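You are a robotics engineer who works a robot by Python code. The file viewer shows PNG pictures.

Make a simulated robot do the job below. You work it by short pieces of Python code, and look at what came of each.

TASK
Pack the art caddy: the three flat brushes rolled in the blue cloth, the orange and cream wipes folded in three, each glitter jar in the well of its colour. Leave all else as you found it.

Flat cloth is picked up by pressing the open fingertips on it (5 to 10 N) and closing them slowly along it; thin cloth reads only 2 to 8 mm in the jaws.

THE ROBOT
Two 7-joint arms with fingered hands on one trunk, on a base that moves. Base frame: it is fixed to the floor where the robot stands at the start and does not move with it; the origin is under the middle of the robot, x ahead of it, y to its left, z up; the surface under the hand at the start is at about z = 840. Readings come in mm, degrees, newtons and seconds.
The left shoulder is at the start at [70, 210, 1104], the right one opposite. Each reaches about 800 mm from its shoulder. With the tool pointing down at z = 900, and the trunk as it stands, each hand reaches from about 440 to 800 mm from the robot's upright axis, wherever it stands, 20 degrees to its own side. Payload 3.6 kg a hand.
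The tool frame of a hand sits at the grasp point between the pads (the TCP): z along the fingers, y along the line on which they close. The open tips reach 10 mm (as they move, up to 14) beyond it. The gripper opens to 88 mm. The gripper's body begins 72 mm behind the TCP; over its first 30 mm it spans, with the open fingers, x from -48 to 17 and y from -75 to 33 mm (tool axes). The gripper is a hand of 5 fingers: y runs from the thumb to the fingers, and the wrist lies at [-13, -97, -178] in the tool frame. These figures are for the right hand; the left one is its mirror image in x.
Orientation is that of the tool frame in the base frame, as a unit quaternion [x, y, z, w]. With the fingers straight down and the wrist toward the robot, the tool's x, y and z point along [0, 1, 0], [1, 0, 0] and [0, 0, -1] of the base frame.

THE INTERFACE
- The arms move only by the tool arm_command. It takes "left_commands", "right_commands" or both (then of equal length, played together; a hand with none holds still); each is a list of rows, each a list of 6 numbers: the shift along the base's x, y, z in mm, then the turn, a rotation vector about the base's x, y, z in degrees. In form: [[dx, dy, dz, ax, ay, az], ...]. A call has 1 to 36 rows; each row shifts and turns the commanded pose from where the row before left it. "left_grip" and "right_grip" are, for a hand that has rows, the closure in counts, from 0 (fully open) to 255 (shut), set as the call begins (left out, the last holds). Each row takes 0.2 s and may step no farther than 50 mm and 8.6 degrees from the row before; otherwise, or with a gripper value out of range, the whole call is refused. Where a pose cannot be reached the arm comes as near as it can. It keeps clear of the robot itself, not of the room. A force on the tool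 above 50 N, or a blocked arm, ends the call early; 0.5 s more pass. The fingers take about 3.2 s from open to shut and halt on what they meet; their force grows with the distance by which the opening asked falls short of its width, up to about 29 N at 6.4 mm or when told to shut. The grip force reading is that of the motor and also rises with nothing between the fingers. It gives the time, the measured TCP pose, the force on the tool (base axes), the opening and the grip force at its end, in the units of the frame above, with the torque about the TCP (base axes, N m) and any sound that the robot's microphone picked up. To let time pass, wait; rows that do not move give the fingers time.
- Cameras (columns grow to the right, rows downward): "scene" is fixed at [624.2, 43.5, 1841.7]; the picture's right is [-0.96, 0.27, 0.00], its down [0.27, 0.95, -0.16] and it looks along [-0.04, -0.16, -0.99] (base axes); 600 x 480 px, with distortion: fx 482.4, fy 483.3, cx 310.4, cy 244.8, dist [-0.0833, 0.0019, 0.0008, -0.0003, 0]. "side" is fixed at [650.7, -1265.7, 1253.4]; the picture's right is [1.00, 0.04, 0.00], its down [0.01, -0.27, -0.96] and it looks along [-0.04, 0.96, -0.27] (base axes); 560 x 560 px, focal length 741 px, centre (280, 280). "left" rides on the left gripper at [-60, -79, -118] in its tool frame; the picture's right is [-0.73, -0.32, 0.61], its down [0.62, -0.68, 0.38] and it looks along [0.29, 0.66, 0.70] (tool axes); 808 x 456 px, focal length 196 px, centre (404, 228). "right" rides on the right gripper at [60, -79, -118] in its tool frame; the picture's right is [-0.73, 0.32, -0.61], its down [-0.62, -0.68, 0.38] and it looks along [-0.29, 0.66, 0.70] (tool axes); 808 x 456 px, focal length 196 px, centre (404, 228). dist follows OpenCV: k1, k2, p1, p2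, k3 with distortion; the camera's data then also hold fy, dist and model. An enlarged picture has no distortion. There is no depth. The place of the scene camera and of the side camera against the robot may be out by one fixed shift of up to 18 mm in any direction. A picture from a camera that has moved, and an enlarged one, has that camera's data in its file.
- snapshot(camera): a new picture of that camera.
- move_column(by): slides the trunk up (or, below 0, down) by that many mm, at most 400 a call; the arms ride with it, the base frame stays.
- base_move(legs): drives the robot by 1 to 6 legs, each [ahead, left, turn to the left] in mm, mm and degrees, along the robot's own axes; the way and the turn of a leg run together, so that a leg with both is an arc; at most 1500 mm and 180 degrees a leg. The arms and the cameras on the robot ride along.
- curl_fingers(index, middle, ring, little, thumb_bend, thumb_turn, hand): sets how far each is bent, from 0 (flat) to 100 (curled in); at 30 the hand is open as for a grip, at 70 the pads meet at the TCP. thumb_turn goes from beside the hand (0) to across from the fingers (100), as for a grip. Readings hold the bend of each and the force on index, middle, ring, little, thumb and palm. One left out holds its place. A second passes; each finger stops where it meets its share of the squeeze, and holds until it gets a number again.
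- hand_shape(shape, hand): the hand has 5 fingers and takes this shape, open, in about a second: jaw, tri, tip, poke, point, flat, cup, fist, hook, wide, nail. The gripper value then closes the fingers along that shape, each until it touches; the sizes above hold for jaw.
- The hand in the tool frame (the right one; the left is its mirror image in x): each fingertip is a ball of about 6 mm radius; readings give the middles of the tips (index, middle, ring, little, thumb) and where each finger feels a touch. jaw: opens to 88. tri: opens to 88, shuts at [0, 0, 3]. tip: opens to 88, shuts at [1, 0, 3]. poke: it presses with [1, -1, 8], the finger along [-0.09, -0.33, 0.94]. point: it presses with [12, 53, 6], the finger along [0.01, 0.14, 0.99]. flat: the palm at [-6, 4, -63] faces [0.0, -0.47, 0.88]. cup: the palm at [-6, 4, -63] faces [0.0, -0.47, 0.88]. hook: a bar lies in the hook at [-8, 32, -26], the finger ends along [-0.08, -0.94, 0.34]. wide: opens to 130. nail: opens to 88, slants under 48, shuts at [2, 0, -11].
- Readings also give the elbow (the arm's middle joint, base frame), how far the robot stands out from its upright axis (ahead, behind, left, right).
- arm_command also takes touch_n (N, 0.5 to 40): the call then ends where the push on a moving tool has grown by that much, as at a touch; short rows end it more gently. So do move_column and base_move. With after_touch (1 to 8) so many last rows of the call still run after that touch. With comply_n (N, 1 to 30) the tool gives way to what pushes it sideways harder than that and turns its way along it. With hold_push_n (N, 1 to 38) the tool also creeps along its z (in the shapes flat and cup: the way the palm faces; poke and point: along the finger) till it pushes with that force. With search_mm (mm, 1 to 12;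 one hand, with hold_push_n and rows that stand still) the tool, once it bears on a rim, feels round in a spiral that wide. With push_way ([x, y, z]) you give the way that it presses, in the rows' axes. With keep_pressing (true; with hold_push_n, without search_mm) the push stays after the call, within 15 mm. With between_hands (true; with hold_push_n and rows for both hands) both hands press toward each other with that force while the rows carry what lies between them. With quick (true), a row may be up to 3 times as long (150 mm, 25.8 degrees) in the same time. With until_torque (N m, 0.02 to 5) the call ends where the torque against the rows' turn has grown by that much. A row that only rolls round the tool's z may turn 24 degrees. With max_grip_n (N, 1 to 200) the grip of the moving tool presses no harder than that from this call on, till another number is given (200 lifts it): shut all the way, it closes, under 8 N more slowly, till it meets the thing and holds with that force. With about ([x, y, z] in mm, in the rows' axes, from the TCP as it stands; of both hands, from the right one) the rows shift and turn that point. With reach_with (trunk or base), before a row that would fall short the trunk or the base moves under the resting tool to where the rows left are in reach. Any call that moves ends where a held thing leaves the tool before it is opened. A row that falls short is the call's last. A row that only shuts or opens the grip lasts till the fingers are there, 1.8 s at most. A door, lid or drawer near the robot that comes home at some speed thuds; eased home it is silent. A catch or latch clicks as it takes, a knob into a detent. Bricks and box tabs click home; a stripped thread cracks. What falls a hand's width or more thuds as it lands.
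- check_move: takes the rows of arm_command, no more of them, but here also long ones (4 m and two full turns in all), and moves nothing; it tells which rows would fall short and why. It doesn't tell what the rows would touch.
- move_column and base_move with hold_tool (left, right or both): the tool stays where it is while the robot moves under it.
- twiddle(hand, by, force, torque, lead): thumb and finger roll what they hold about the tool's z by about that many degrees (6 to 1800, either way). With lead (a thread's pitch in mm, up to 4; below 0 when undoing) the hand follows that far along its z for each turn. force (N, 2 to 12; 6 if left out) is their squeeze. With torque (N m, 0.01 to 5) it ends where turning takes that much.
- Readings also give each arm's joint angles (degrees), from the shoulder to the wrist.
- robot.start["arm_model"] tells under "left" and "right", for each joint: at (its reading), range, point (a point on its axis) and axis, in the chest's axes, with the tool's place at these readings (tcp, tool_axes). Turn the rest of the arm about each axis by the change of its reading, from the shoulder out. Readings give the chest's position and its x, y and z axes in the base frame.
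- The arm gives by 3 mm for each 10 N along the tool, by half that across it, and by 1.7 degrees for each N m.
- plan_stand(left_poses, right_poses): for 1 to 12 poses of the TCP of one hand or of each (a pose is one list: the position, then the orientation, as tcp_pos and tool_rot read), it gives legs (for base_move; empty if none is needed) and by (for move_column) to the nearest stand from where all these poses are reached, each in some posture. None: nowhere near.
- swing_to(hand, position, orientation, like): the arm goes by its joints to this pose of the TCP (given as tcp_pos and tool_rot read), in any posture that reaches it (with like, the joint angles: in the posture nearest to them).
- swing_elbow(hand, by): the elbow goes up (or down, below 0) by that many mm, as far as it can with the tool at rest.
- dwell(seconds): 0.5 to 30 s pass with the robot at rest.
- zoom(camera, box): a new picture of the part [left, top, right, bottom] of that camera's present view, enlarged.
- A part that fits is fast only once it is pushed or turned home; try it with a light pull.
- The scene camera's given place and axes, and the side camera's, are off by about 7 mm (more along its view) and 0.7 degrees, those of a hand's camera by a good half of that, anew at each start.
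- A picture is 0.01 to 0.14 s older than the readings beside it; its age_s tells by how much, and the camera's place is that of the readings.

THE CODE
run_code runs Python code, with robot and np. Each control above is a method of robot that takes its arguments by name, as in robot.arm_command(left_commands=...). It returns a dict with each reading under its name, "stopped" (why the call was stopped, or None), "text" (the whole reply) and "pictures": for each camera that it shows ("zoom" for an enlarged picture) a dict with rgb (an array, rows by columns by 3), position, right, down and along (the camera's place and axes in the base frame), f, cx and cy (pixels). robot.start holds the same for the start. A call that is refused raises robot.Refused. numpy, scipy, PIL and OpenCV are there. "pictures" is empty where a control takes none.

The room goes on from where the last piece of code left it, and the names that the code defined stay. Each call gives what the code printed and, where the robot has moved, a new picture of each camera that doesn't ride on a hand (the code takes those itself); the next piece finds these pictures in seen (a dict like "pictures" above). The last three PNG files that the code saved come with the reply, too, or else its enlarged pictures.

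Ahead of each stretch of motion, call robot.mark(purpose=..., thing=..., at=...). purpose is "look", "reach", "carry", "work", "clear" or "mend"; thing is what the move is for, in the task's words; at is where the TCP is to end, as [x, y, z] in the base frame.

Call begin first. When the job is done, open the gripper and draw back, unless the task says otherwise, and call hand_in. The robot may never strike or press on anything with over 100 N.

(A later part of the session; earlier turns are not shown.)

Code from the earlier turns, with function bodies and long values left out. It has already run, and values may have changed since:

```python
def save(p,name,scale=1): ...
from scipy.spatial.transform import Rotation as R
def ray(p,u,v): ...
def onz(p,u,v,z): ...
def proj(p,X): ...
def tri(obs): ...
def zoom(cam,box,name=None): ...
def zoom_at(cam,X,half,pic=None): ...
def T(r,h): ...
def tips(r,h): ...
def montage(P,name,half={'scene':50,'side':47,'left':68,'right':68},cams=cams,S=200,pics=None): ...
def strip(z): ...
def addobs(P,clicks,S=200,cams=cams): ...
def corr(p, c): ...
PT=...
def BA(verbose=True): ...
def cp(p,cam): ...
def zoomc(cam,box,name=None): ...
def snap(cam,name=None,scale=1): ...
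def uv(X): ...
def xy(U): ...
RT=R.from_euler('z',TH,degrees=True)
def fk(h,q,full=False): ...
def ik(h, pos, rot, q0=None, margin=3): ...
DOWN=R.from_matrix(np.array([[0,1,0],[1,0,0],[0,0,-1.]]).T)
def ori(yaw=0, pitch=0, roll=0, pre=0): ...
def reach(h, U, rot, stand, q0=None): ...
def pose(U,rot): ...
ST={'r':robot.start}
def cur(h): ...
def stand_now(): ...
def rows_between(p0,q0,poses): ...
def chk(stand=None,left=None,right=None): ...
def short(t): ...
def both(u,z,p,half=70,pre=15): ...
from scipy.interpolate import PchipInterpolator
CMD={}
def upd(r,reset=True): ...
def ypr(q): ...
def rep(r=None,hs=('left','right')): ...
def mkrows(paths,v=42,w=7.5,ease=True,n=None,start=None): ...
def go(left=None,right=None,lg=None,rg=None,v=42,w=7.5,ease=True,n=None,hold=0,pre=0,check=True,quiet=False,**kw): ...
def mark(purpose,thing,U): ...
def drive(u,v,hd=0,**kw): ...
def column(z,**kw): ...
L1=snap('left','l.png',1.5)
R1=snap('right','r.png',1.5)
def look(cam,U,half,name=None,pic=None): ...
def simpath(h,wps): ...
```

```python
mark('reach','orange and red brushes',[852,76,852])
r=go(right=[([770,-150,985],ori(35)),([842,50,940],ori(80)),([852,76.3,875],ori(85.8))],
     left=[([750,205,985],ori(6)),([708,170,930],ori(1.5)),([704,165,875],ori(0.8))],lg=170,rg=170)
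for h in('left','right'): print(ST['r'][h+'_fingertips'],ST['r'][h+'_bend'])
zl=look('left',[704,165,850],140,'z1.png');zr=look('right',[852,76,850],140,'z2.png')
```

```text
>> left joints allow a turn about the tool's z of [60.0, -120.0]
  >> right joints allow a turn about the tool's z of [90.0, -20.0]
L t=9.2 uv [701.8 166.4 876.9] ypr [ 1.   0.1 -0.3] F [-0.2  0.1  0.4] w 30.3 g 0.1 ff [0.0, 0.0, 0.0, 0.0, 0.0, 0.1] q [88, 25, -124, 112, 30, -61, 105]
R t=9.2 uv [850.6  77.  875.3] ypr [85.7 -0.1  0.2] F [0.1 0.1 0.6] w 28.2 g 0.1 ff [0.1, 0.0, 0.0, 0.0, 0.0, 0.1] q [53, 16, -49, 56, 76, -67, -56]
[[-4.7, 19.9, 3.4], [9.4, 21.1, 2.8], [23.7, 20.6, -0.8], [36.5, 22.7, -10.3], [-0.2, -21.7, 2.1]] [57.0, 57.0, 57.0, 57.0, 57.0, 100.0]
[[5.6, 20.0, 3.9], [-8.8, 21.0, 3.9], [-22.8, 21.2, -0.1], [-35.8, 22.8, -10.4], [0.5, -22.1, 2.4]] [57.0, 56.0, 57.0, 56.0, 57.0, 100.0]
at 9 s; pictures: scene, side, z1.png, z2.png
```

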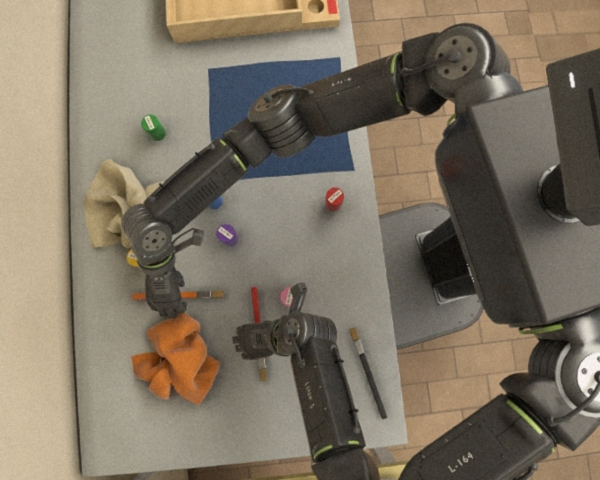

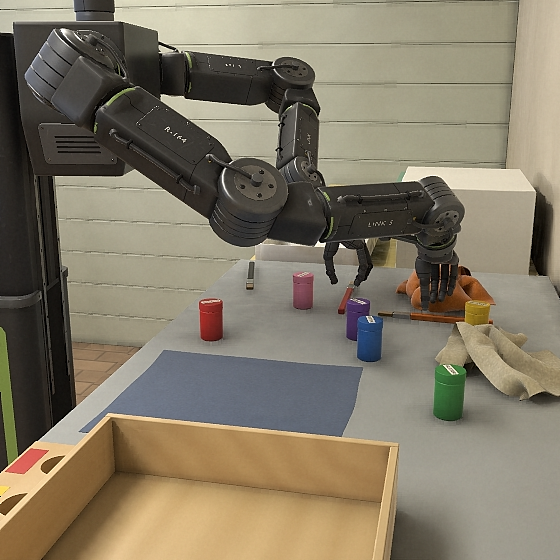

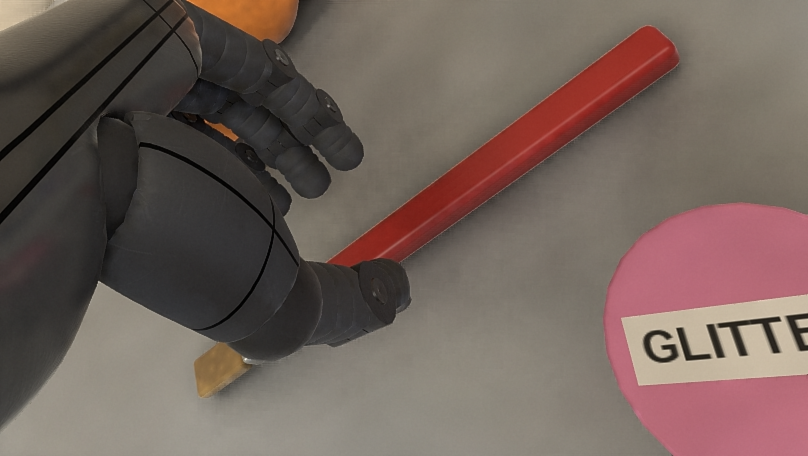

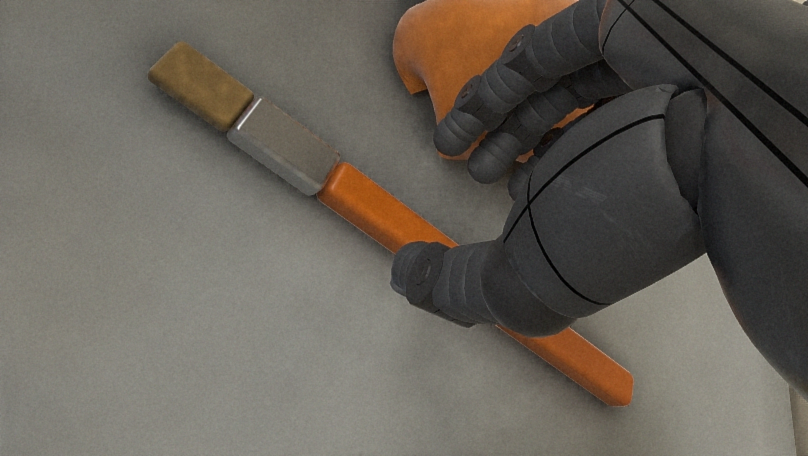

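```python
print(uv(onz(zl,641,26,851)),uv(onz(zl,670,40,851)),uv(onz(zr,340,163,851)),uv(onz(zr,325,188,851)))
print('elbows',uv(ST['r']['left_elbow']),uv(ST['r']['right_elbow']))
for h in('left','right'): CMD[h]=cur(h)
r=go(right=[([852,76.5,849],ori(85.8))],left=[([704,165,849],ori(0.8))],v=5,touch_n=3)
```

```text
[712.6  78.  851. ] [704.3  75.7 851. ] [824.2  82.7 851. ] [823.5  73.5 851. ]
elbows [ 538.   414.8 1216. ] [ 606.  -177.5 1076. ]
STOPPED: stopped in row 7 (right hand): the force on the tool changed by as much as was asked; the commanded pose now lies on the row's line, as far along as the tool got
  >> right_touch [[8.9, 22.2, 9.9], [-5.6, 19.1, 10.4], None, None, None]
  >> left joints allow a turn about the tool's z of [170.0, -120.0]
  >> right joints allow a turn about the tool's z of [100.0, -20.0]
  >> stopped in row 7 (right hand) the force on the tool changed by as much as was asked; the commanded pose now lies on the row's line, as far along as the tool got
L t=11.5 uv [704.6 165.  849.9] ypr [ 0.9 -0.4  0.1] F [ 0.  -0.2  0.3] w 30.9 g 0.0 ff [0.0, 0.0, 0.0, 0.0, 0.0, 0.0] q [84, 24, -125, 107, 27, -60, 106]
R t=11.5 uv [852.7  77.  850.6] ypr [85.8 -0.3 -0.2] F [-0.1  0.1  1.4] w 29.2 g 0.1 ff [0.5, 0.5, 0.1, 0.0, 0.0, 0.1] q [52, 14, -49, 51, 76, -64, -60]
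at 12 s; pictures: scene, side
```

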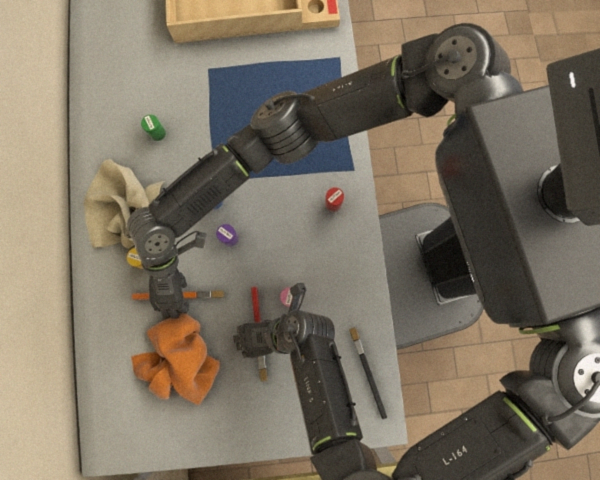

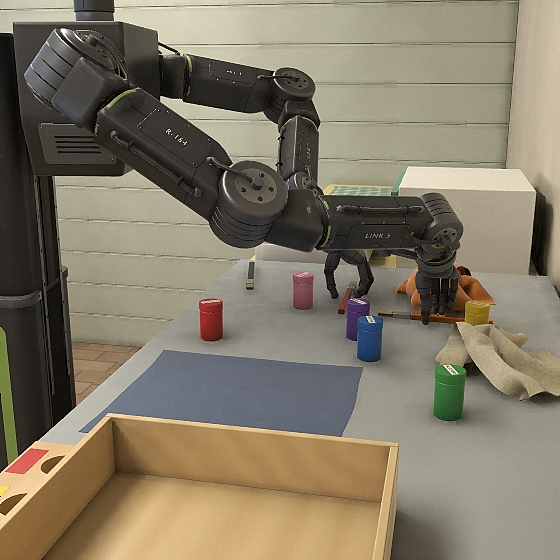

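```python
def rep(r=None,hs=('left','right')):
    s=ST['r']
    if r is not None:
        if r.get('stopped'): print('STOPPED:',r['stopped'][:200])
        for k in r:
            if k not in robot.start and k not in('pictures',) and 'joints allow' not in k and not k.startswith('stopped'): print('  >>',k,r[k])
        for l in r['text'].split('\n'):
            if l.split(':')[0] not in r and l.strip() and not l.startswith('at '): print('  >',l[:300])
    for h in hs:
        U,q=cur(h)
        print(f"{h[0].upper()} t={s['time_s']} uv",U,'ypr',ypr(q),'F',uv(s[h+'_contact_force']),'w',s[h+'_gripper_width'],'g',s[h+'_grasp_force'],'ff',s[h+'_finger forces'],'q',np.round(s[h+'_joint angles']).astype(int).tolist(),'elz',s[h+'_elbow'][2])
def grip(lg=None,rg=None,n=1,**kw):
    a={}
    if lg is not None: a['left_commands']=[[0.]*6]*n; a['left_grip']=int(lg)
    if rg is not None: a['right_commands']=[[0.]*6]*n; a['right_grip']=int(rg)
    r=upd(robot.arm_command(**a,**kw),False)
    hs=tuple(h for h,g in(('left',lg),('right',rg)) if g is not None)
    if 'hold_push_n' in kw or r['stopped']:
        for h in hs: CMD[h]=cur(h)
    rep(r,hs); return r
r=grip(255,255,max_grip_n=10)
for h in('left','right'): print(ST['r'][h+'_fingertips'])
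zl=look('left',[704,165,850],100,'z1.png');zr=look('right',[852,76,850],100,'z2.png')
```

```text
>> left_mean force [0.3, -0.33, 1.49]
  >> left_touch [[-6.5, 5.3, 3.6], [8.8, 2.8, 2.6], [22.2, 1.4, -0.2], None, [0.1, -7.8, 3.0]]
  >> right_mean force [0.19, 0.11, 0.84]
  >> right_touch [[6.3, 5.2, 4.3], [-9.1, 1.6, 3.3], [-23.0, -0.4, 0.4], None, [0.7, -9.2, 2.4]]
L t=14.6 uv [704.5 164.8 850.2] ypr [ 0.9 -0.4  0.1] F [ 0.4 -0.3  1.6] w 5.1 g 10.1 ff [6.3, 3.4, 1.4, 0.0, 11.4, 0.0] q [84, 24, -125, 108, 27, -60, 106] elz 1195.0
R t=14.6 uv [850.3  76.1 850.8] ypr [85.7 -0.1 -0.2] F [0.3 0.2 0. ] w 6.1 g 10.2 ff [6.2, 2.5, 1.6, 0.0, 10.0, 0.0] q [51, 15, -49, 52, 75, -64, -59] elz 1069.0
[[-4.8, 8.9, 3.0], [9.1, 7.2, 2.9], [23.5, 4.5, -0.1], [36.3, 3.3, -10.2], [-0.1, -12.2, 3.3]]
[[5.8, 7.4, 3.6], [-10.3, 6.2, 2.3], [-22.9, 3.4, 1.1], [-35.9, 2.4, -10.0], [-0.4, -12.7, 2.0]]
at 15 s; pictures: scene, side, z1.png, z2.png
```

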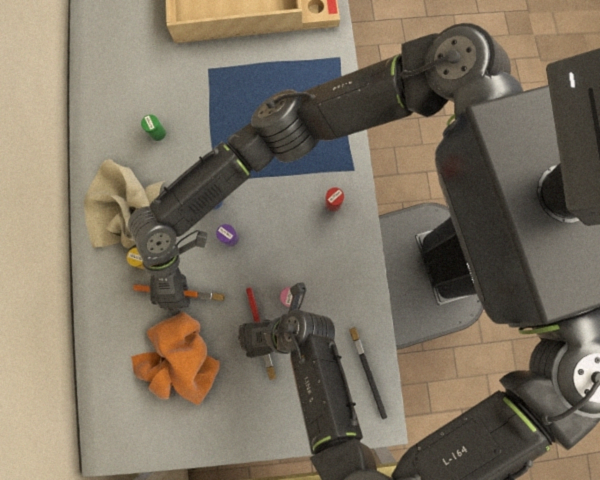

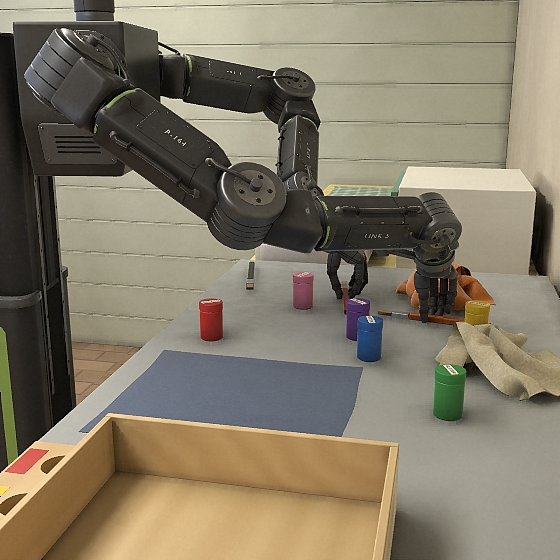

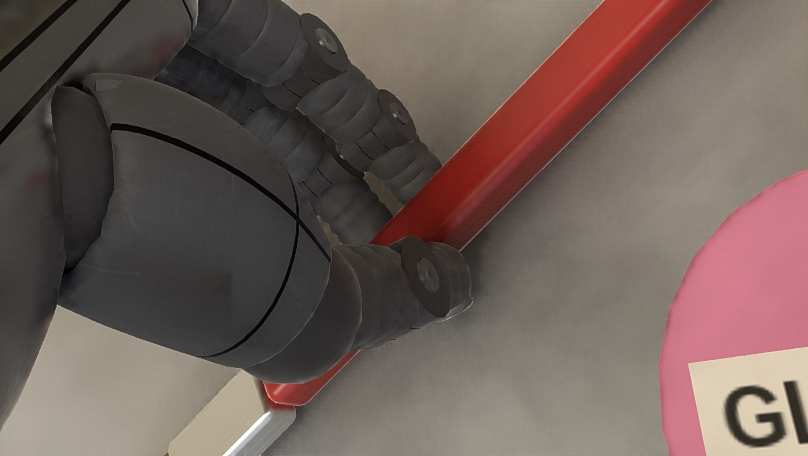

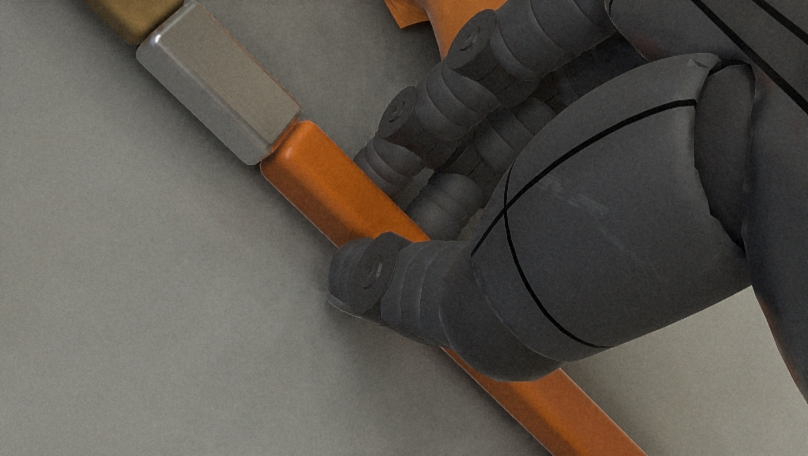

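```python
def rel(U,q,st):
    # pose now that becomes (U,q) once the base stands at st
    s0=stand_now(); D=R.from_euler('z',s0[2]-st[2],degrees=True)
    return D.apply(np.array(U,float)-[st[0],st[1],0])+[s0[0],s0[1],0],D*q
SR=(140,-287,0)
mark('carry','orange and red brushes',[560,-287,852])
for h in('left','right'): CMD[h]=cur(h)
r=go(right=[([850,76,885],ori(85.8)),([815,76,945],ori(70)),rel([565,-290,945],ori(0),SR)],
     left=[([704,165,885],ori(0.8)),([690,220,945],ori(3)),rel([560,-40,945],ori(0),SR)])
drive(*SR)
zl=look('left',cur('left')[0],200,'z1.png');zr=look('right',cur('right')[0],200,'z2.png')
```

```text
>> left_touch [[-6.3, 3.8, 2.2], [8.1, 2.6, 2.8], [22.6, 1.5, 0.9], None, [1.5, -8.0, 2.8]]
  >> right_touch [[4.6, 2.9, 3.0], [-9.3, 2.2, 2.9], [-22.7, 0.8, 1.4], None, [-1.2, -9.8, 2.1]]
L t=18.6 uv [610.2 354.5 943.9] ypr [ 9.6  0.1 -0.1] F [ 0.1  0.1 -0.7] w 5.4 g 9.8 ff [4.9, 3.8, 1.7, 0.0, 10.4, 0.0] q [94, 72, -122, 136, 30, -60, 84] elz 1234.0
R t=18.6 uv [659.  109.8 945.4] ypr [10.6  0.1 -0.1] F [0.3 0.5 0.2] w 6.8 g 10.2 ff [5.4, 2.4, 1.8, 0.0, 9.5, 0.0] q [93, 18, -116, 122, 42, -81, 116] elz 1244.0
stand [ 146.2 -288.9    0.5 1241.9]
  >> left_touch [[-5.5, 5.0, 3.3], [7.8, 2.8, 2.9], [22.8, 0.7, 0.7], None, [0.6, -8.3, 2.8]]
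  >> right_touch [[4.9, 2.9, 3.0], [-8.2, 1.8, 2.9], [-23.1, 0.1, -0.1], None, [-1.1, -9.1, 2.2]]
L t=21.5 uv [561.3 -39.8 944. ] ypr [-0.2  0.1 -0.1] F [-0.8  0.3 -0.8] w 6.5 g 9.9 ff [5.2, 3.7, 1.6, 0.0, 10.8, 0.1] q [94, 73, -122, 136, 30, -60, 84] elz 1234.0
R t=21.5 uv [ 568.  -288.8  945.6] ypr [ 0.8  0.1 -0.2] F [ 0.1  0.2 -0.2] w 6.8 g 10.2 ff [5.2, 2.2, 2.3, 0.0, 9.8, 0.0] q [93, 18, -116, 122, 42, -81, 116] elz 1244.0
at 22 s; pictures: scene, side, z1.png, z2.png
```

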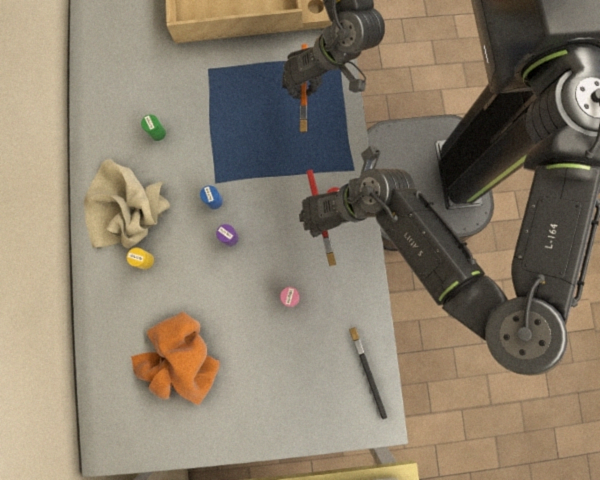

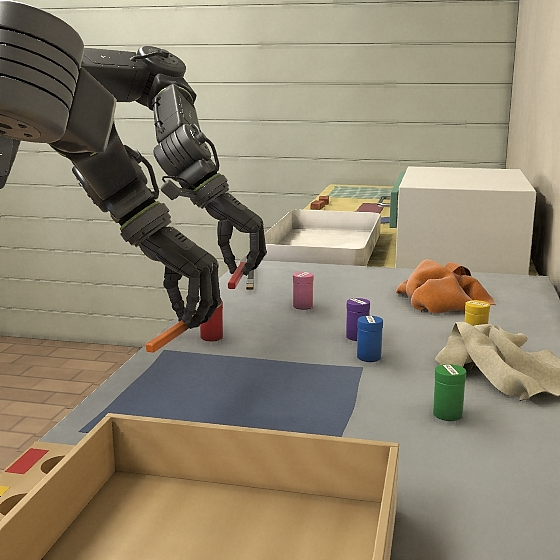

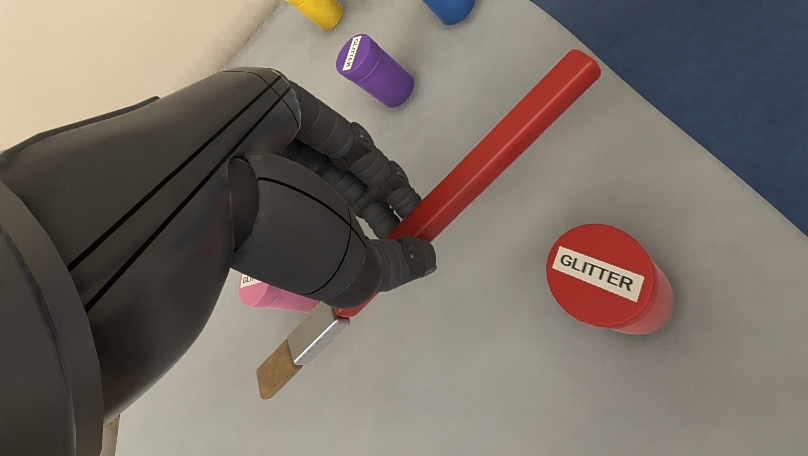

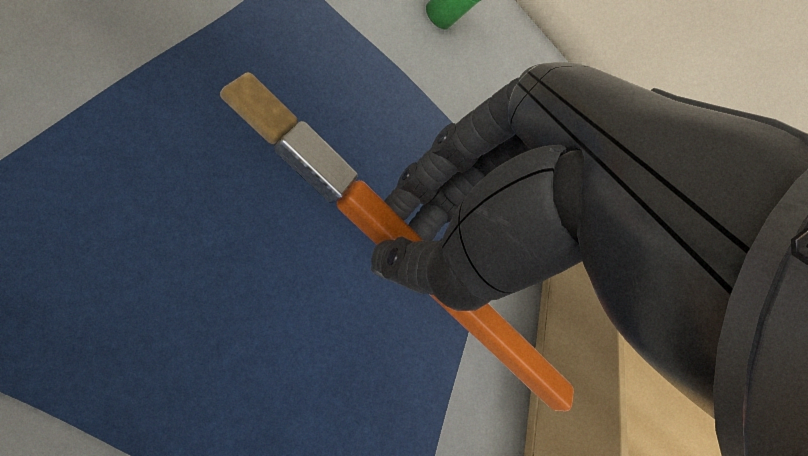

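```python
zs=zoomc('scene',[190,35,440,275],'z1.png');zd=zoomc('side',[120,220,280,380],'z2.png')
for nm,z,pp,h in(('orange',zr,[(235,82),(567,394)],'right'),('red',zl,[(585,56),(262,384)],'left')):
    z0=cur(h)[0][2]
    e=[uv(onz(z,u,v,z0-1)) for u,v in pp]; d=e[0]-e[1]
    print(nm,e,np.linalg.norm(d),np.degrees(np.arctan(-d[0]/d[1])),(e[0]+e[1])/2-cur(h)[0])
```

```text
orange [array([ 572.2, -208.9,  944.6]), array([ 554.5, -394.7,  944.6])] 186.61419861478092 -5.448283045168581 [ -4.7 -13.   -1. ]
red [array([ 572.5, -128. ,  943. ]), array([544.3,  51.6, 943. ])] 181.8474625909549 8.923677137730238 [-2.9  1.6 -1. ]
at 22 s; pictures: z1.png, z2.png
```

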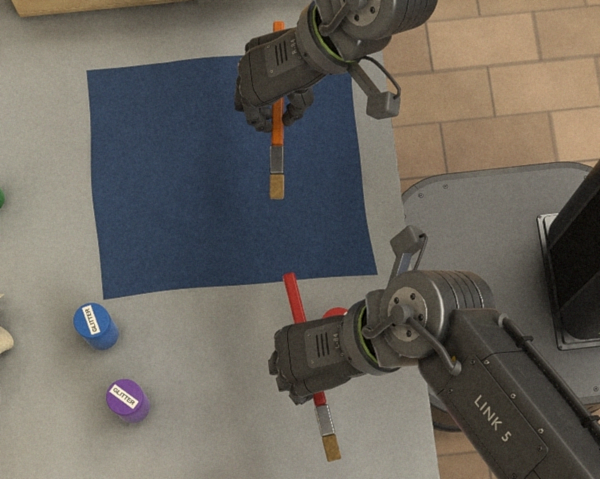

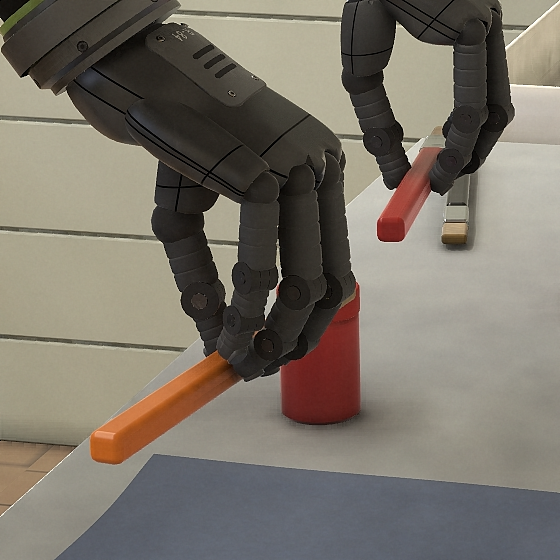

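```python
o1=tri([(zs,279,21),(zd,104,434)]);o2=tri([(zs,277,198),(zr,235,82)])
r1=tri([(zs,289,274),(zd,389,220),(zl,585,56)]);r2=tri([(zs,334,460),(zl,262,384)])
for x in(o1,o2,r1,r2): print(uv(x[0]),x[1])
print('orange end bottom',uv(onz(zd,106,463,0)*0+tri([(zs,279,21),(zd,106,463)])[0]))
# cloth near edge
for u,v in [(376,273),(366,200),(360,140),(353,80)]: print(uv(onz(zs,u,v,842)))
```

```text
[ 552.1 -394.9  948.8] [0.2586186850157699, 0.25861868501582486]
[ 573.5 -208.5  942.6] [0.2095040301195381, 0.20950403011951574]
[ 570.  -127.2  946.9] [0.1522301558914805, 0.2596075739300472, 0.2743928993358537]
[546.6  58.1 938. ] [0.2781178998707391, 0.2781178998706653]
orange end bottom [ 552.8 -399.3  940.8]
[ 471.5 -152.3  842. ]
[ 472.4 -237.   842. ]
[ 470.7 -308.   842. ]
[ 470.  -380.7  842. ]
at 22 s; pictures: none, as the robot has not moved
```

```python
mark('carry','orange brush',[557,-273.6,853.5])
r=go(right=[([559,-276,885],ori(6)),([557.2,-273.6,853.5],ori(7.3))],v=30)
grip(rg=190)
mark('carry','red brush',[540,-292,861])
r=go(right=[([557,-274,885],ori(7.3)),([555,-350,950],ori(10)),([545,-490,975],ori(15)),([545,-495,975],ori(15))],
     left=[([561,-45,944],ori(0)),([555,-110,940],ori(-3)),([542,-275,915],ori(-7.4)),([540,-292.5,880],ori(-7.4))])
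zs=zoomc('scene',[230,50,380,170],'z1.png');zd=zoomc('side',[100,320,220,440],'z2.png');zl=look('left',cur('left')[0],200,'z3.png')
```

```text
>> left_touch [[-4.9, 5.9, 3.0], [7.6, 1.7, 3.2], [22.1, -0.4, 1.0], None, [-0.3, -9.5, 2.9]]
  >> right_touch [[5.1, 3.9, 4.1], [-9.4, 2.3, 3.2], [-23.2, -0.2, 0.1], None, [-0.6, -8.8, 2.0]]
R t=23.9 uv [ 557.2 -275.1  853.2] ypr [ 7.2  0.3 -0. ] F [-0.3  0.2  0.5] w 7.1 g 9.7 ff [4.9, 2.3, 2.3, 0.1, 9.7, 0.0] q [83, 13, -126, 113, 29, -73, 118] elz 1190.0
  >> left_mean force [-0.05, 0.15, -0.58]
  >> left_touch [[-4.8, 4.7, 3.3], [8.5, 1.4, 3.1], [23.3, -0.5, 1.2], None, [0.6, -8.0, 3.0]]
  >> right_mean force [-0.14, 0.12, 0.35]
R t=25.3 uv [ 557.8 -274.9  853.8] ypr [ 7.2  0.3 -0. ] F [-0.2 -0.3  0.3] w 22.1 g 0.0 ff [0.0, 0.0, 0.0, 0.0, 0.0, 0.1] q [84, 13, -126, 113, 29, -73, 118] elz 1191.0
  >> left_touch [[-5.1, 5.2, 2.8], [8.5, 2.5, 3.0], [23.0, 0.4, 0.5], None, [0.9, -8.9, 1.8]]
L t=28.6 uv [ 540.3 -293.8  880.3] ypr [-7.4  0.1  0.1] F [ 0.2  0.2 -0.2] w 5.1 g 10.0 ff [5.2, 3.2, 1.7, 0.1, 10.3, 0.0] q [87, 14, -125, 120, 31, -76, 120] elz 1210.0
R t=28.6 uv [ 545.  -496.8  974.6] ypr [14.9 -0.   0.2] F [-0.   0.8  0. ] w 22.4 g 0.1 ff [0.0, 0.0, 0.1, 0.0, 0.1, 0.1] q [101, 73, -124, 141, 36, -56, 72] elz 1248.0
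at 29 s; pictures: scene, side, z1.png, z2.png, z3.png
```

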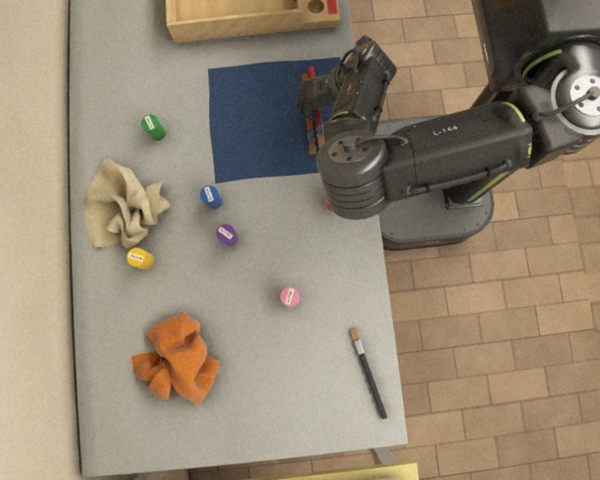

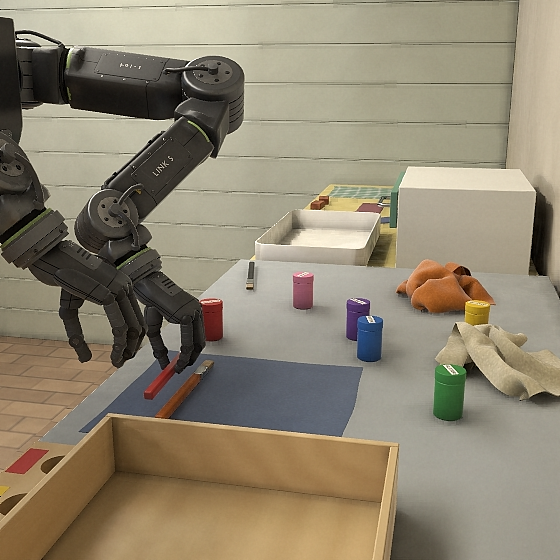

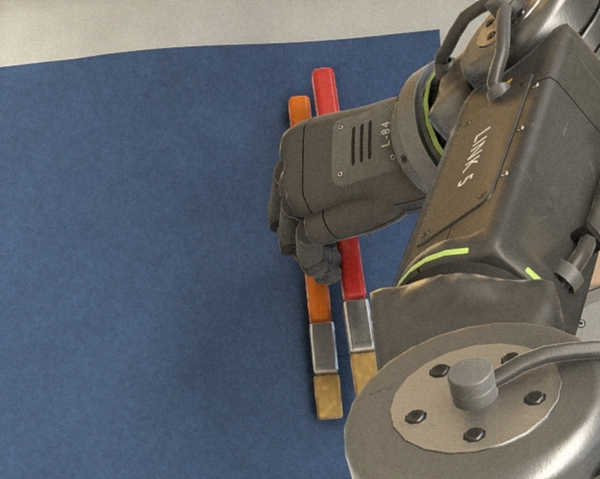

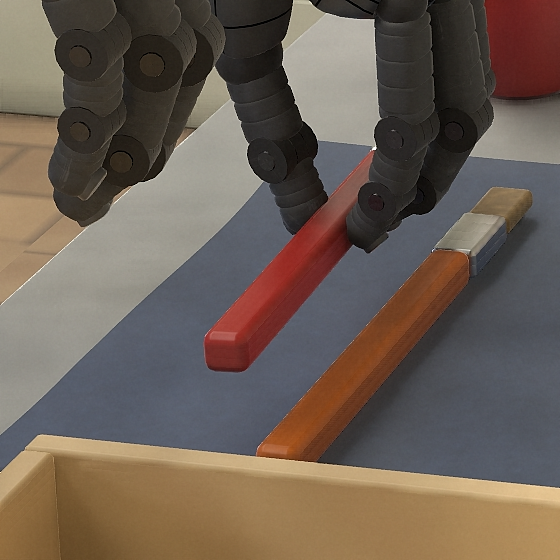

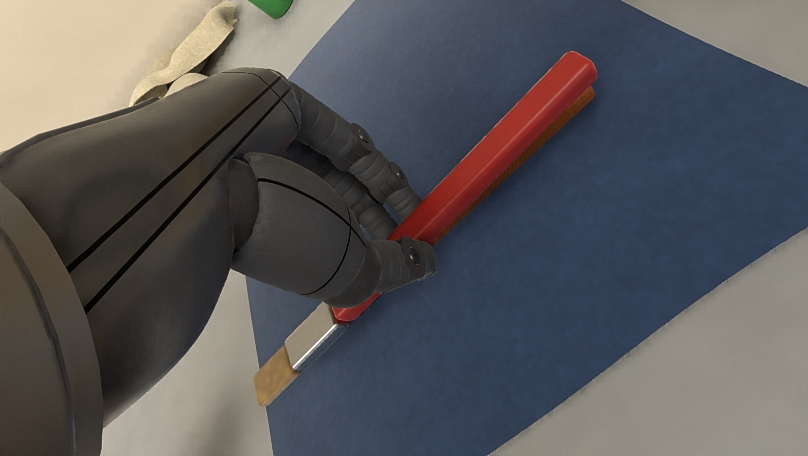

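```python
print('orange',uv(onz(zs,299,96,850)),uv(onz(zs,329,419,849)))
print('red',uv(tri([(zs,322,68),(zd,228,336)])[0]),uv(onz(zl,260,390,875)),uv(onz(zs,358,300,879)))
```

```text
orange [ 553.5 -383.9  850. ] [ 556.9 -193.2  849. ]
red [ 541.5 -380.8  882.6] [ 536.5 -193.5  875. ] [ 535.7 -247.3  879. ]
at 29 s; pictures: none, as the robot has not moved
```

```python
CMD['left']=cur('left')
r=go(left=[([541.5,-294,861],ori(-10.3))],v=15)
grip(lg=190)
mark('reach','black brush',[496.5,265,850])
r=go(left=[([541,-292,890],ori(-10)),([535,-200,950],ori(-5)),([505,200,940],ori(11)),([496.7,265,880],ori(13.2)),([496.7,265,862],ori(13.2))],lg=170,v=46)
zs=zoomc('scene',[230,50,380,170],'z1.png');zl=look('left',cur('left')[0],200,'z3.png')
```

```text
>> left_touch [[-5.3, 5.3, 3.3], [8.6, 2.2, 2.7], [23.2, 0.3, 0.9], None, [1.2, -9.0, 2.9]]
L t=29.7 uv [ 541.8 -293.6  861. ] ypr [-10.2  -0.1   0.2] F [0.3 0.2 0.2] w 5.1 g 10.1 ff [5.2, 3.3, 1.7, 0.0, 10.2, 0.0] q [85, 14, -127, 118, 27, -73, 118] elz 1198.0
  >> left_mean force [0.05, 0.16, 0.82]
  >> left_touch [[-8.4, 18.9, 9.3], None, None, None, None]
  >> right_mean force [0.41, 0.63, 0.06]
L t=31.2 uv [ 541.7 -293.8  861.6] ypr [-10.3  -0.3   0.2] F [-0.   0.2  1.7] w 22.8 g 0.0 ff [1.9, 0.0, 0.0, 0.1, 0.0, 0.0] q [85, 14, -127, 118, 27, -73, 118] elz 1198.0
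L t=35.5 uv [496.3 267.3 861.9] ypr [13.1 -0.1  0.1] F [-0.1 -0.   0. ] w 30.3 g 0.1 ff [0.1, 0.1, 0.1, 0.1, 0.0, 0.0] q [84, 101, -124, 99, 53, -16, 40] elz 1229.0
at 35 s; pictures: scene, side, z1.png, z3.png
```

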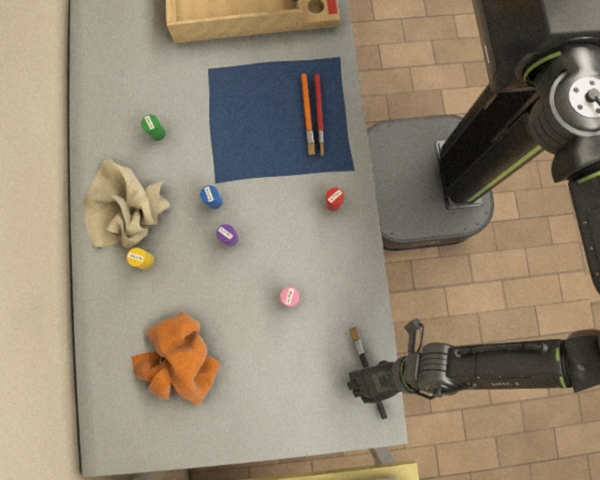

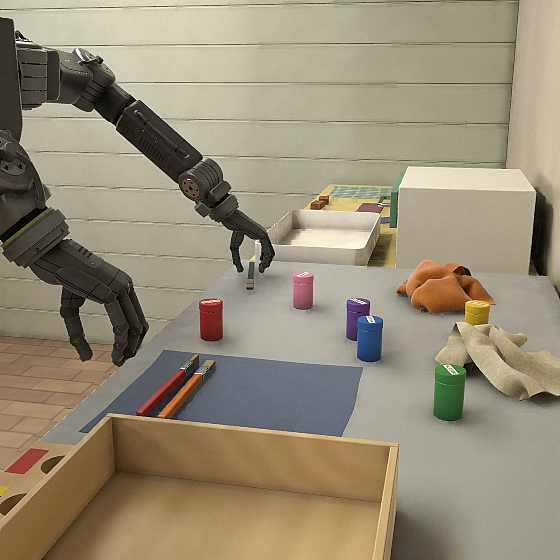

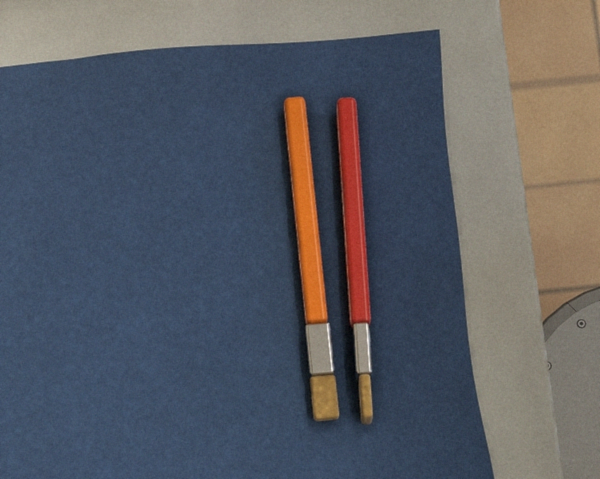

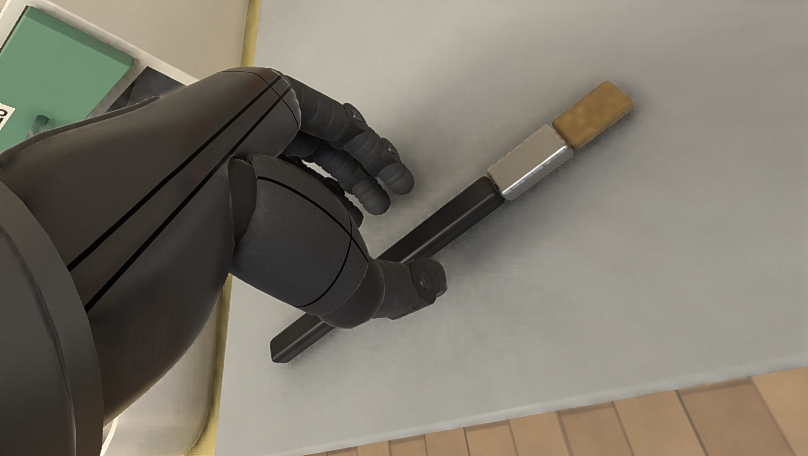

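```python
print('orange',uv(onz(zs,294,97,851)),uv(onz(zs,326,420,849)),'red',uv(onz(zs,347,97,854)),uv(onz(zs,366,423,853)))
print('black',uv(onz(zl,616,86,849)),uv(onz(zl,485,178,850)),uv(onz(zl,271,346,850)))
go(left=[([496.5,265,850.3],ori(13.2))],v=8,quiet=True)
grip(lg=255)
mark('carry','black brush',[546,-292,866])
r=go(left=[([497,262,885],ori(13)),([510,180,945],ori(9)),([540,-200,945],ori(-5)),([546,-288,900],ori(-8)),([546,-292,885],ori(-8))],v=46)
zs=zoomc('scene',[230,50,380,170],'z1.png');zd=zoomc('side',[100,320,220,440],'z2.png');zl=look('left',cur('left')[0],200,'z3.png')
```

```text
orange [ 556.4 -383.   851. ] [ 558.6 -192.8  849. ] red [ 527.  -378.3  854. ] [ 537.3 -187.4  853. ]
black [518.9 180.4 849. ] [508.1 235.  850. ] [476.1 362.5 850. ]
  >> left_mean force [-0.07, 0.24, 0.46]
  >> left_touch [[-6.2, 9.1, 3.5], [8.3, 4.9, 3.1], [22.0, 1.6, 0.5], None, [0.1, -5.1, 1.2]]
  >> right_mean force [-0.08, -0.08, 0.17]
L t=39.1 uv [496.1 264.9 850.2] ypr [13.1 -0.1  0.1] F [-0.2  0.1  0.1] w 8.8 g 10.4 ff [5.6, 2.6, 1.5, 0.0, 9.5, 0.0] q [86, 100, -128, 98, 47, -14, 46] elz 1226.0
  >> left_touch [[-5.9, 7.7, 3.2], [8.4, 5.0, 3.3], [22.1, 2.5, 1.2], None, [-0.8, -4.9, 2.2]]
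L t=43.7 uv [ 546.5 -291.6  885.3] ypr [-7.8  0.1  0.1] F [-0.3 -0.1  0. ] w 9.2 g 10.2 ff [4.8, 2.8, 1.0, 0.1, 8.9, 0.1] q [87, 15, -124, 120, 31, -76, 117] elz 1209.0
at 44 s; pictures: scene, side, z1.png, z2.png, z3.png
```

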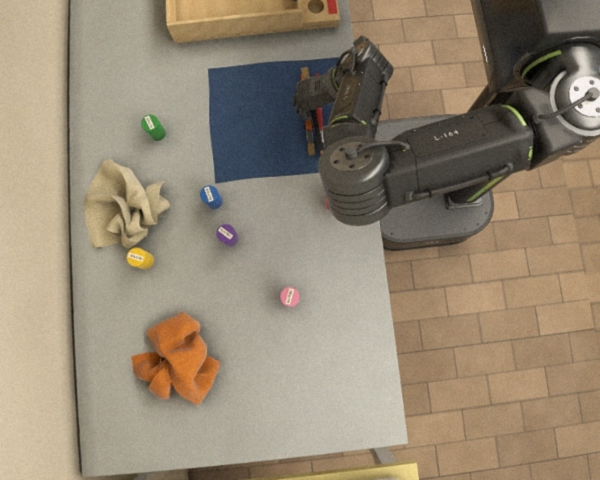

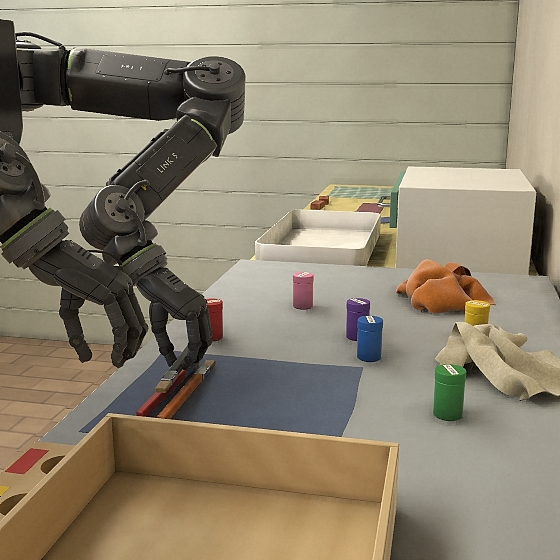

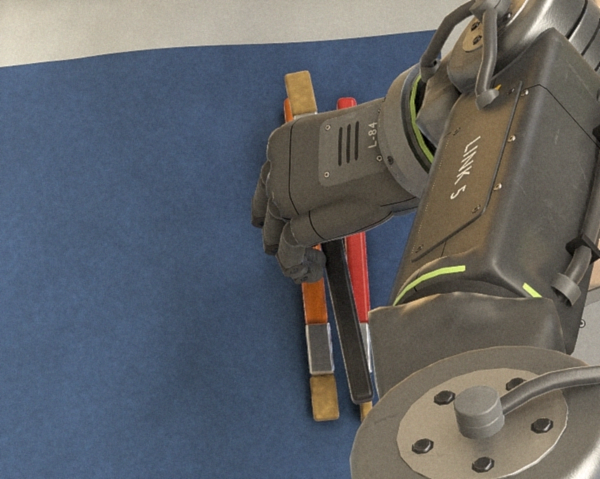

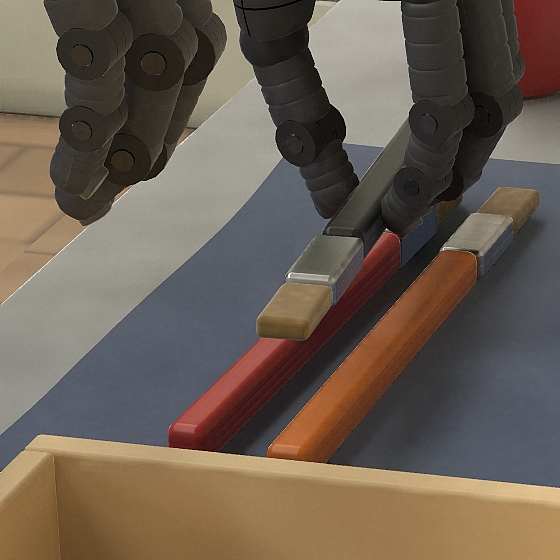

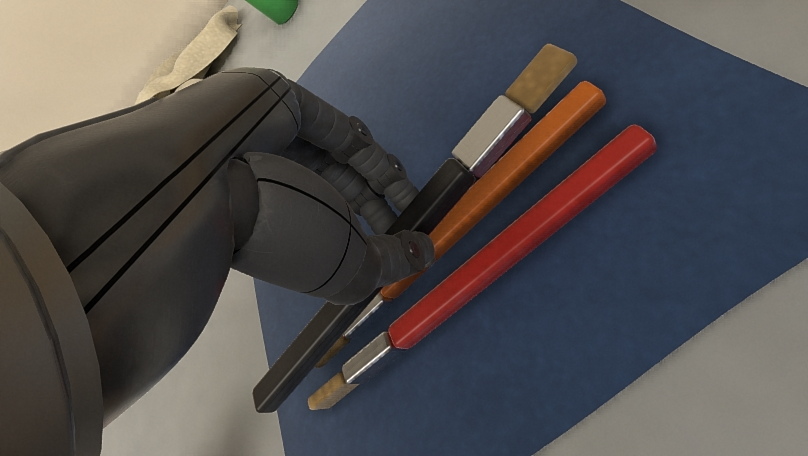

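```python
a=uv(tri([(zs,297,72),(zd,281,318),(zl,562,49)])[0]);b=uv(tri([(zs,362,404),(zl,258,396)])[0]);print(a,b)
hd=np.degrees(np.arctan(-(b-a)[0]/(b-a)[1]));c=(a+b)/2;print(hd,c)
U,q=cur('left');dy=-1.8-hd
off=R.from_euler('z',dy,degrees=True).apply(c-U)
tgt=np.array([544.2,-285,0])-off; tgt[2]=863.5; print(tgt,dy)
CMD['left']=(U,q)
go(left=[(tgt+[0,0,8],R.from_euler('z',dy,degrees=True)*q),(tgt,R.from_euler('z',dy,degrees=True)*q)],v=8,touch_n=3)
grip(lg=190)
zs=zoomc('scene',[230,50,380,170],'z1.png');zd=zoomc('side',[100,320,220,440],'z2.png');zl=look('left',cur('left')[0],200,'z3.png')
```

```text
[ 554.6 -377.7  886.6] [ 541.  -189.1  880. ]
4.108173342774333 [ 547.8 -283.4  883.3]
[ 542.  -293.   863.5] -5.908173342774333
  >> left_touch [[-6.7, 8.1, 2.8], [8.8, 4.9, 2.6], [22.7, 2.0, 0.4], None, [0.3, -4.7, 1.9]]
L t=45.4 uv [ 541.8 -292.6  863.5] ypr [-13.9  -0.    0.3] F [ 0.1 -0.3  0.3] w 9.2 g 9.7 ff [4.8, 2.9, 1.1, 0.0, 8.8, 0.0] q [85, 15, -127, 118, 26, -71, 114] elz 1199.0
  >> left_mean force [-0.03, -0.16, 0.35]
  >> right_mean force [0.15, -0.33, 0.1]
L t=46.6 uv [ 541.8 -292.6  863.5] ypr [-13.9   0.    0.2] F [ 0.1 -0.3  0.4] w 22.8 g 0.1 ff [0.0, 0.0, 0.0, 0.1, 0.0, 0.0] q [85, 15, -127, 118, 26, -71, 114] elz 1199.0
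at 47 s; pictures: scene, side, z1.png, z2.png, z3.png
```

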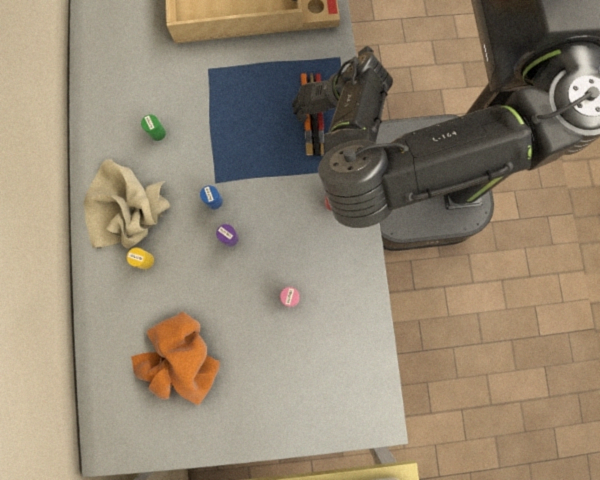

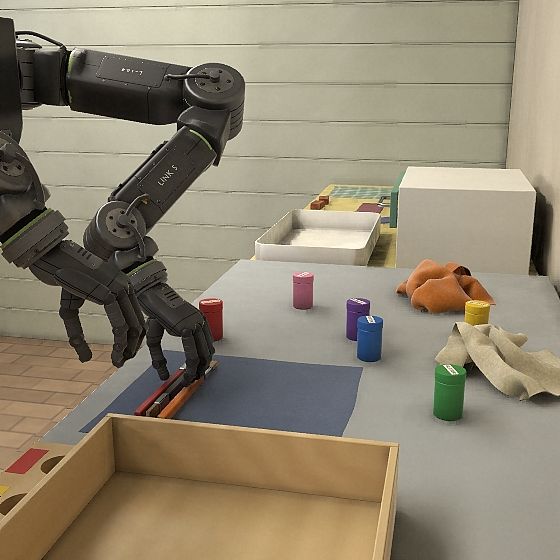

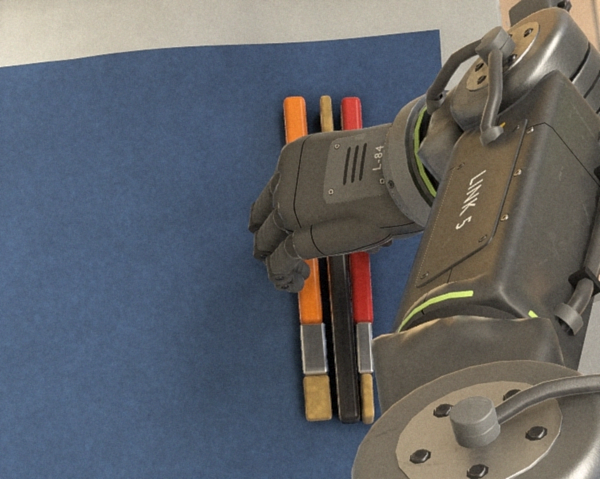

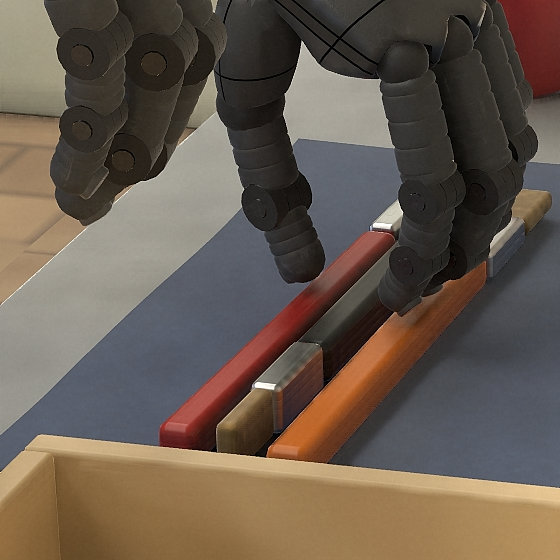

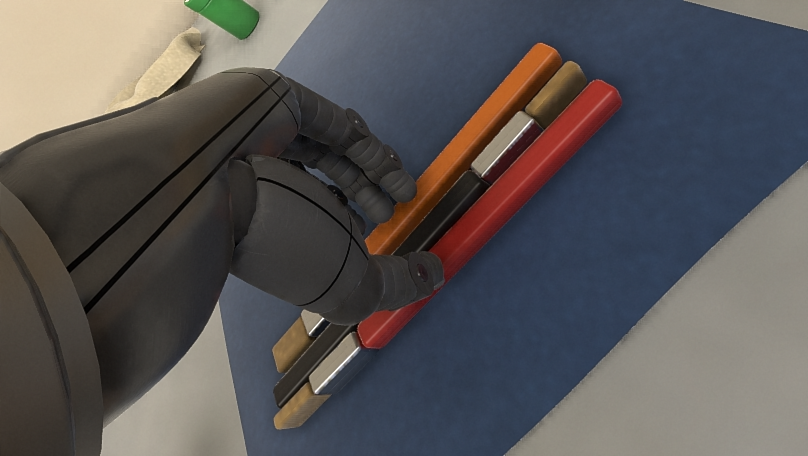

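```python
for h in('left','right'): CMD[h]=cur(h)
mark('reach','blue cloth',[492,-287,852])
r=go(left=[([541,-290,885],ori(-13)),([515,-235,895],ori(-10,-2)),([493,-203,880],ori(-8,-3)),([493,-202,862],ori(-8,-3))],
     right=[([540,-490,970],ori(14)),([515,-430,930],ori(11,-2)),([492,-374,885],ori(8,-3)),([492,-372,862],ori(8,-3))],lg=180,rg=180,v=35)
for h in('left','right'): print(uv(tips(ST['r'],h)))
def views(U=None,half=150,names=('z1.png','z2.png')):
    out=[]
    for h,nm in zip(('left','right'),names):
        out.append(look(h,cur(h)[0] if U is None else U,half,nm))
    return out
zl,zr=views();zd=zoomc('side',[60,310,220,470],'z3.png')
```

```text
L t=49.6 uv [ 492.8 -202.8  862.3] ypr [-8.1 -3.1 -0.1] F [0.1 0.6 0. ] w 26.2 g 0.0 ff [0.1, 0.1, 0.1, 0.0, 0.1, 0.0] q [85, 28, -137, 134, 10, -81, 125] elz 1194.0
R t=49.6 uv [ 491.6 -372.   862.4] ypr [ 8.  -3.1 -0.1] F [ 0.1 -0.2  0.4] w 25.8 g 0.1 ff [0.0, 0.0, 0.1, 0.0, 0.0, 0.0] q [87, 24, -140, 135, 11, -81, 129] elz 1205.0
[[ 509.9 -209.9  860.1]
 [ 512.8 -197.2  860.3]
 [ 514.7 -182.7  862. ]
 [ 518.6 -171.7  873.6]
 [ 474.  -200.5  859.3]]
[[ 509.3 -364.3  860.6]
 [ 512.  -380.1  860.2]
 [ 513.5 -392.9  863.2]
 [ 516.  -403.6  873.6]
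 [ 472.3 -374.4  860. ]]
at 50 s; pictures: scene, side, z1.png, z2.png, z3.png
```

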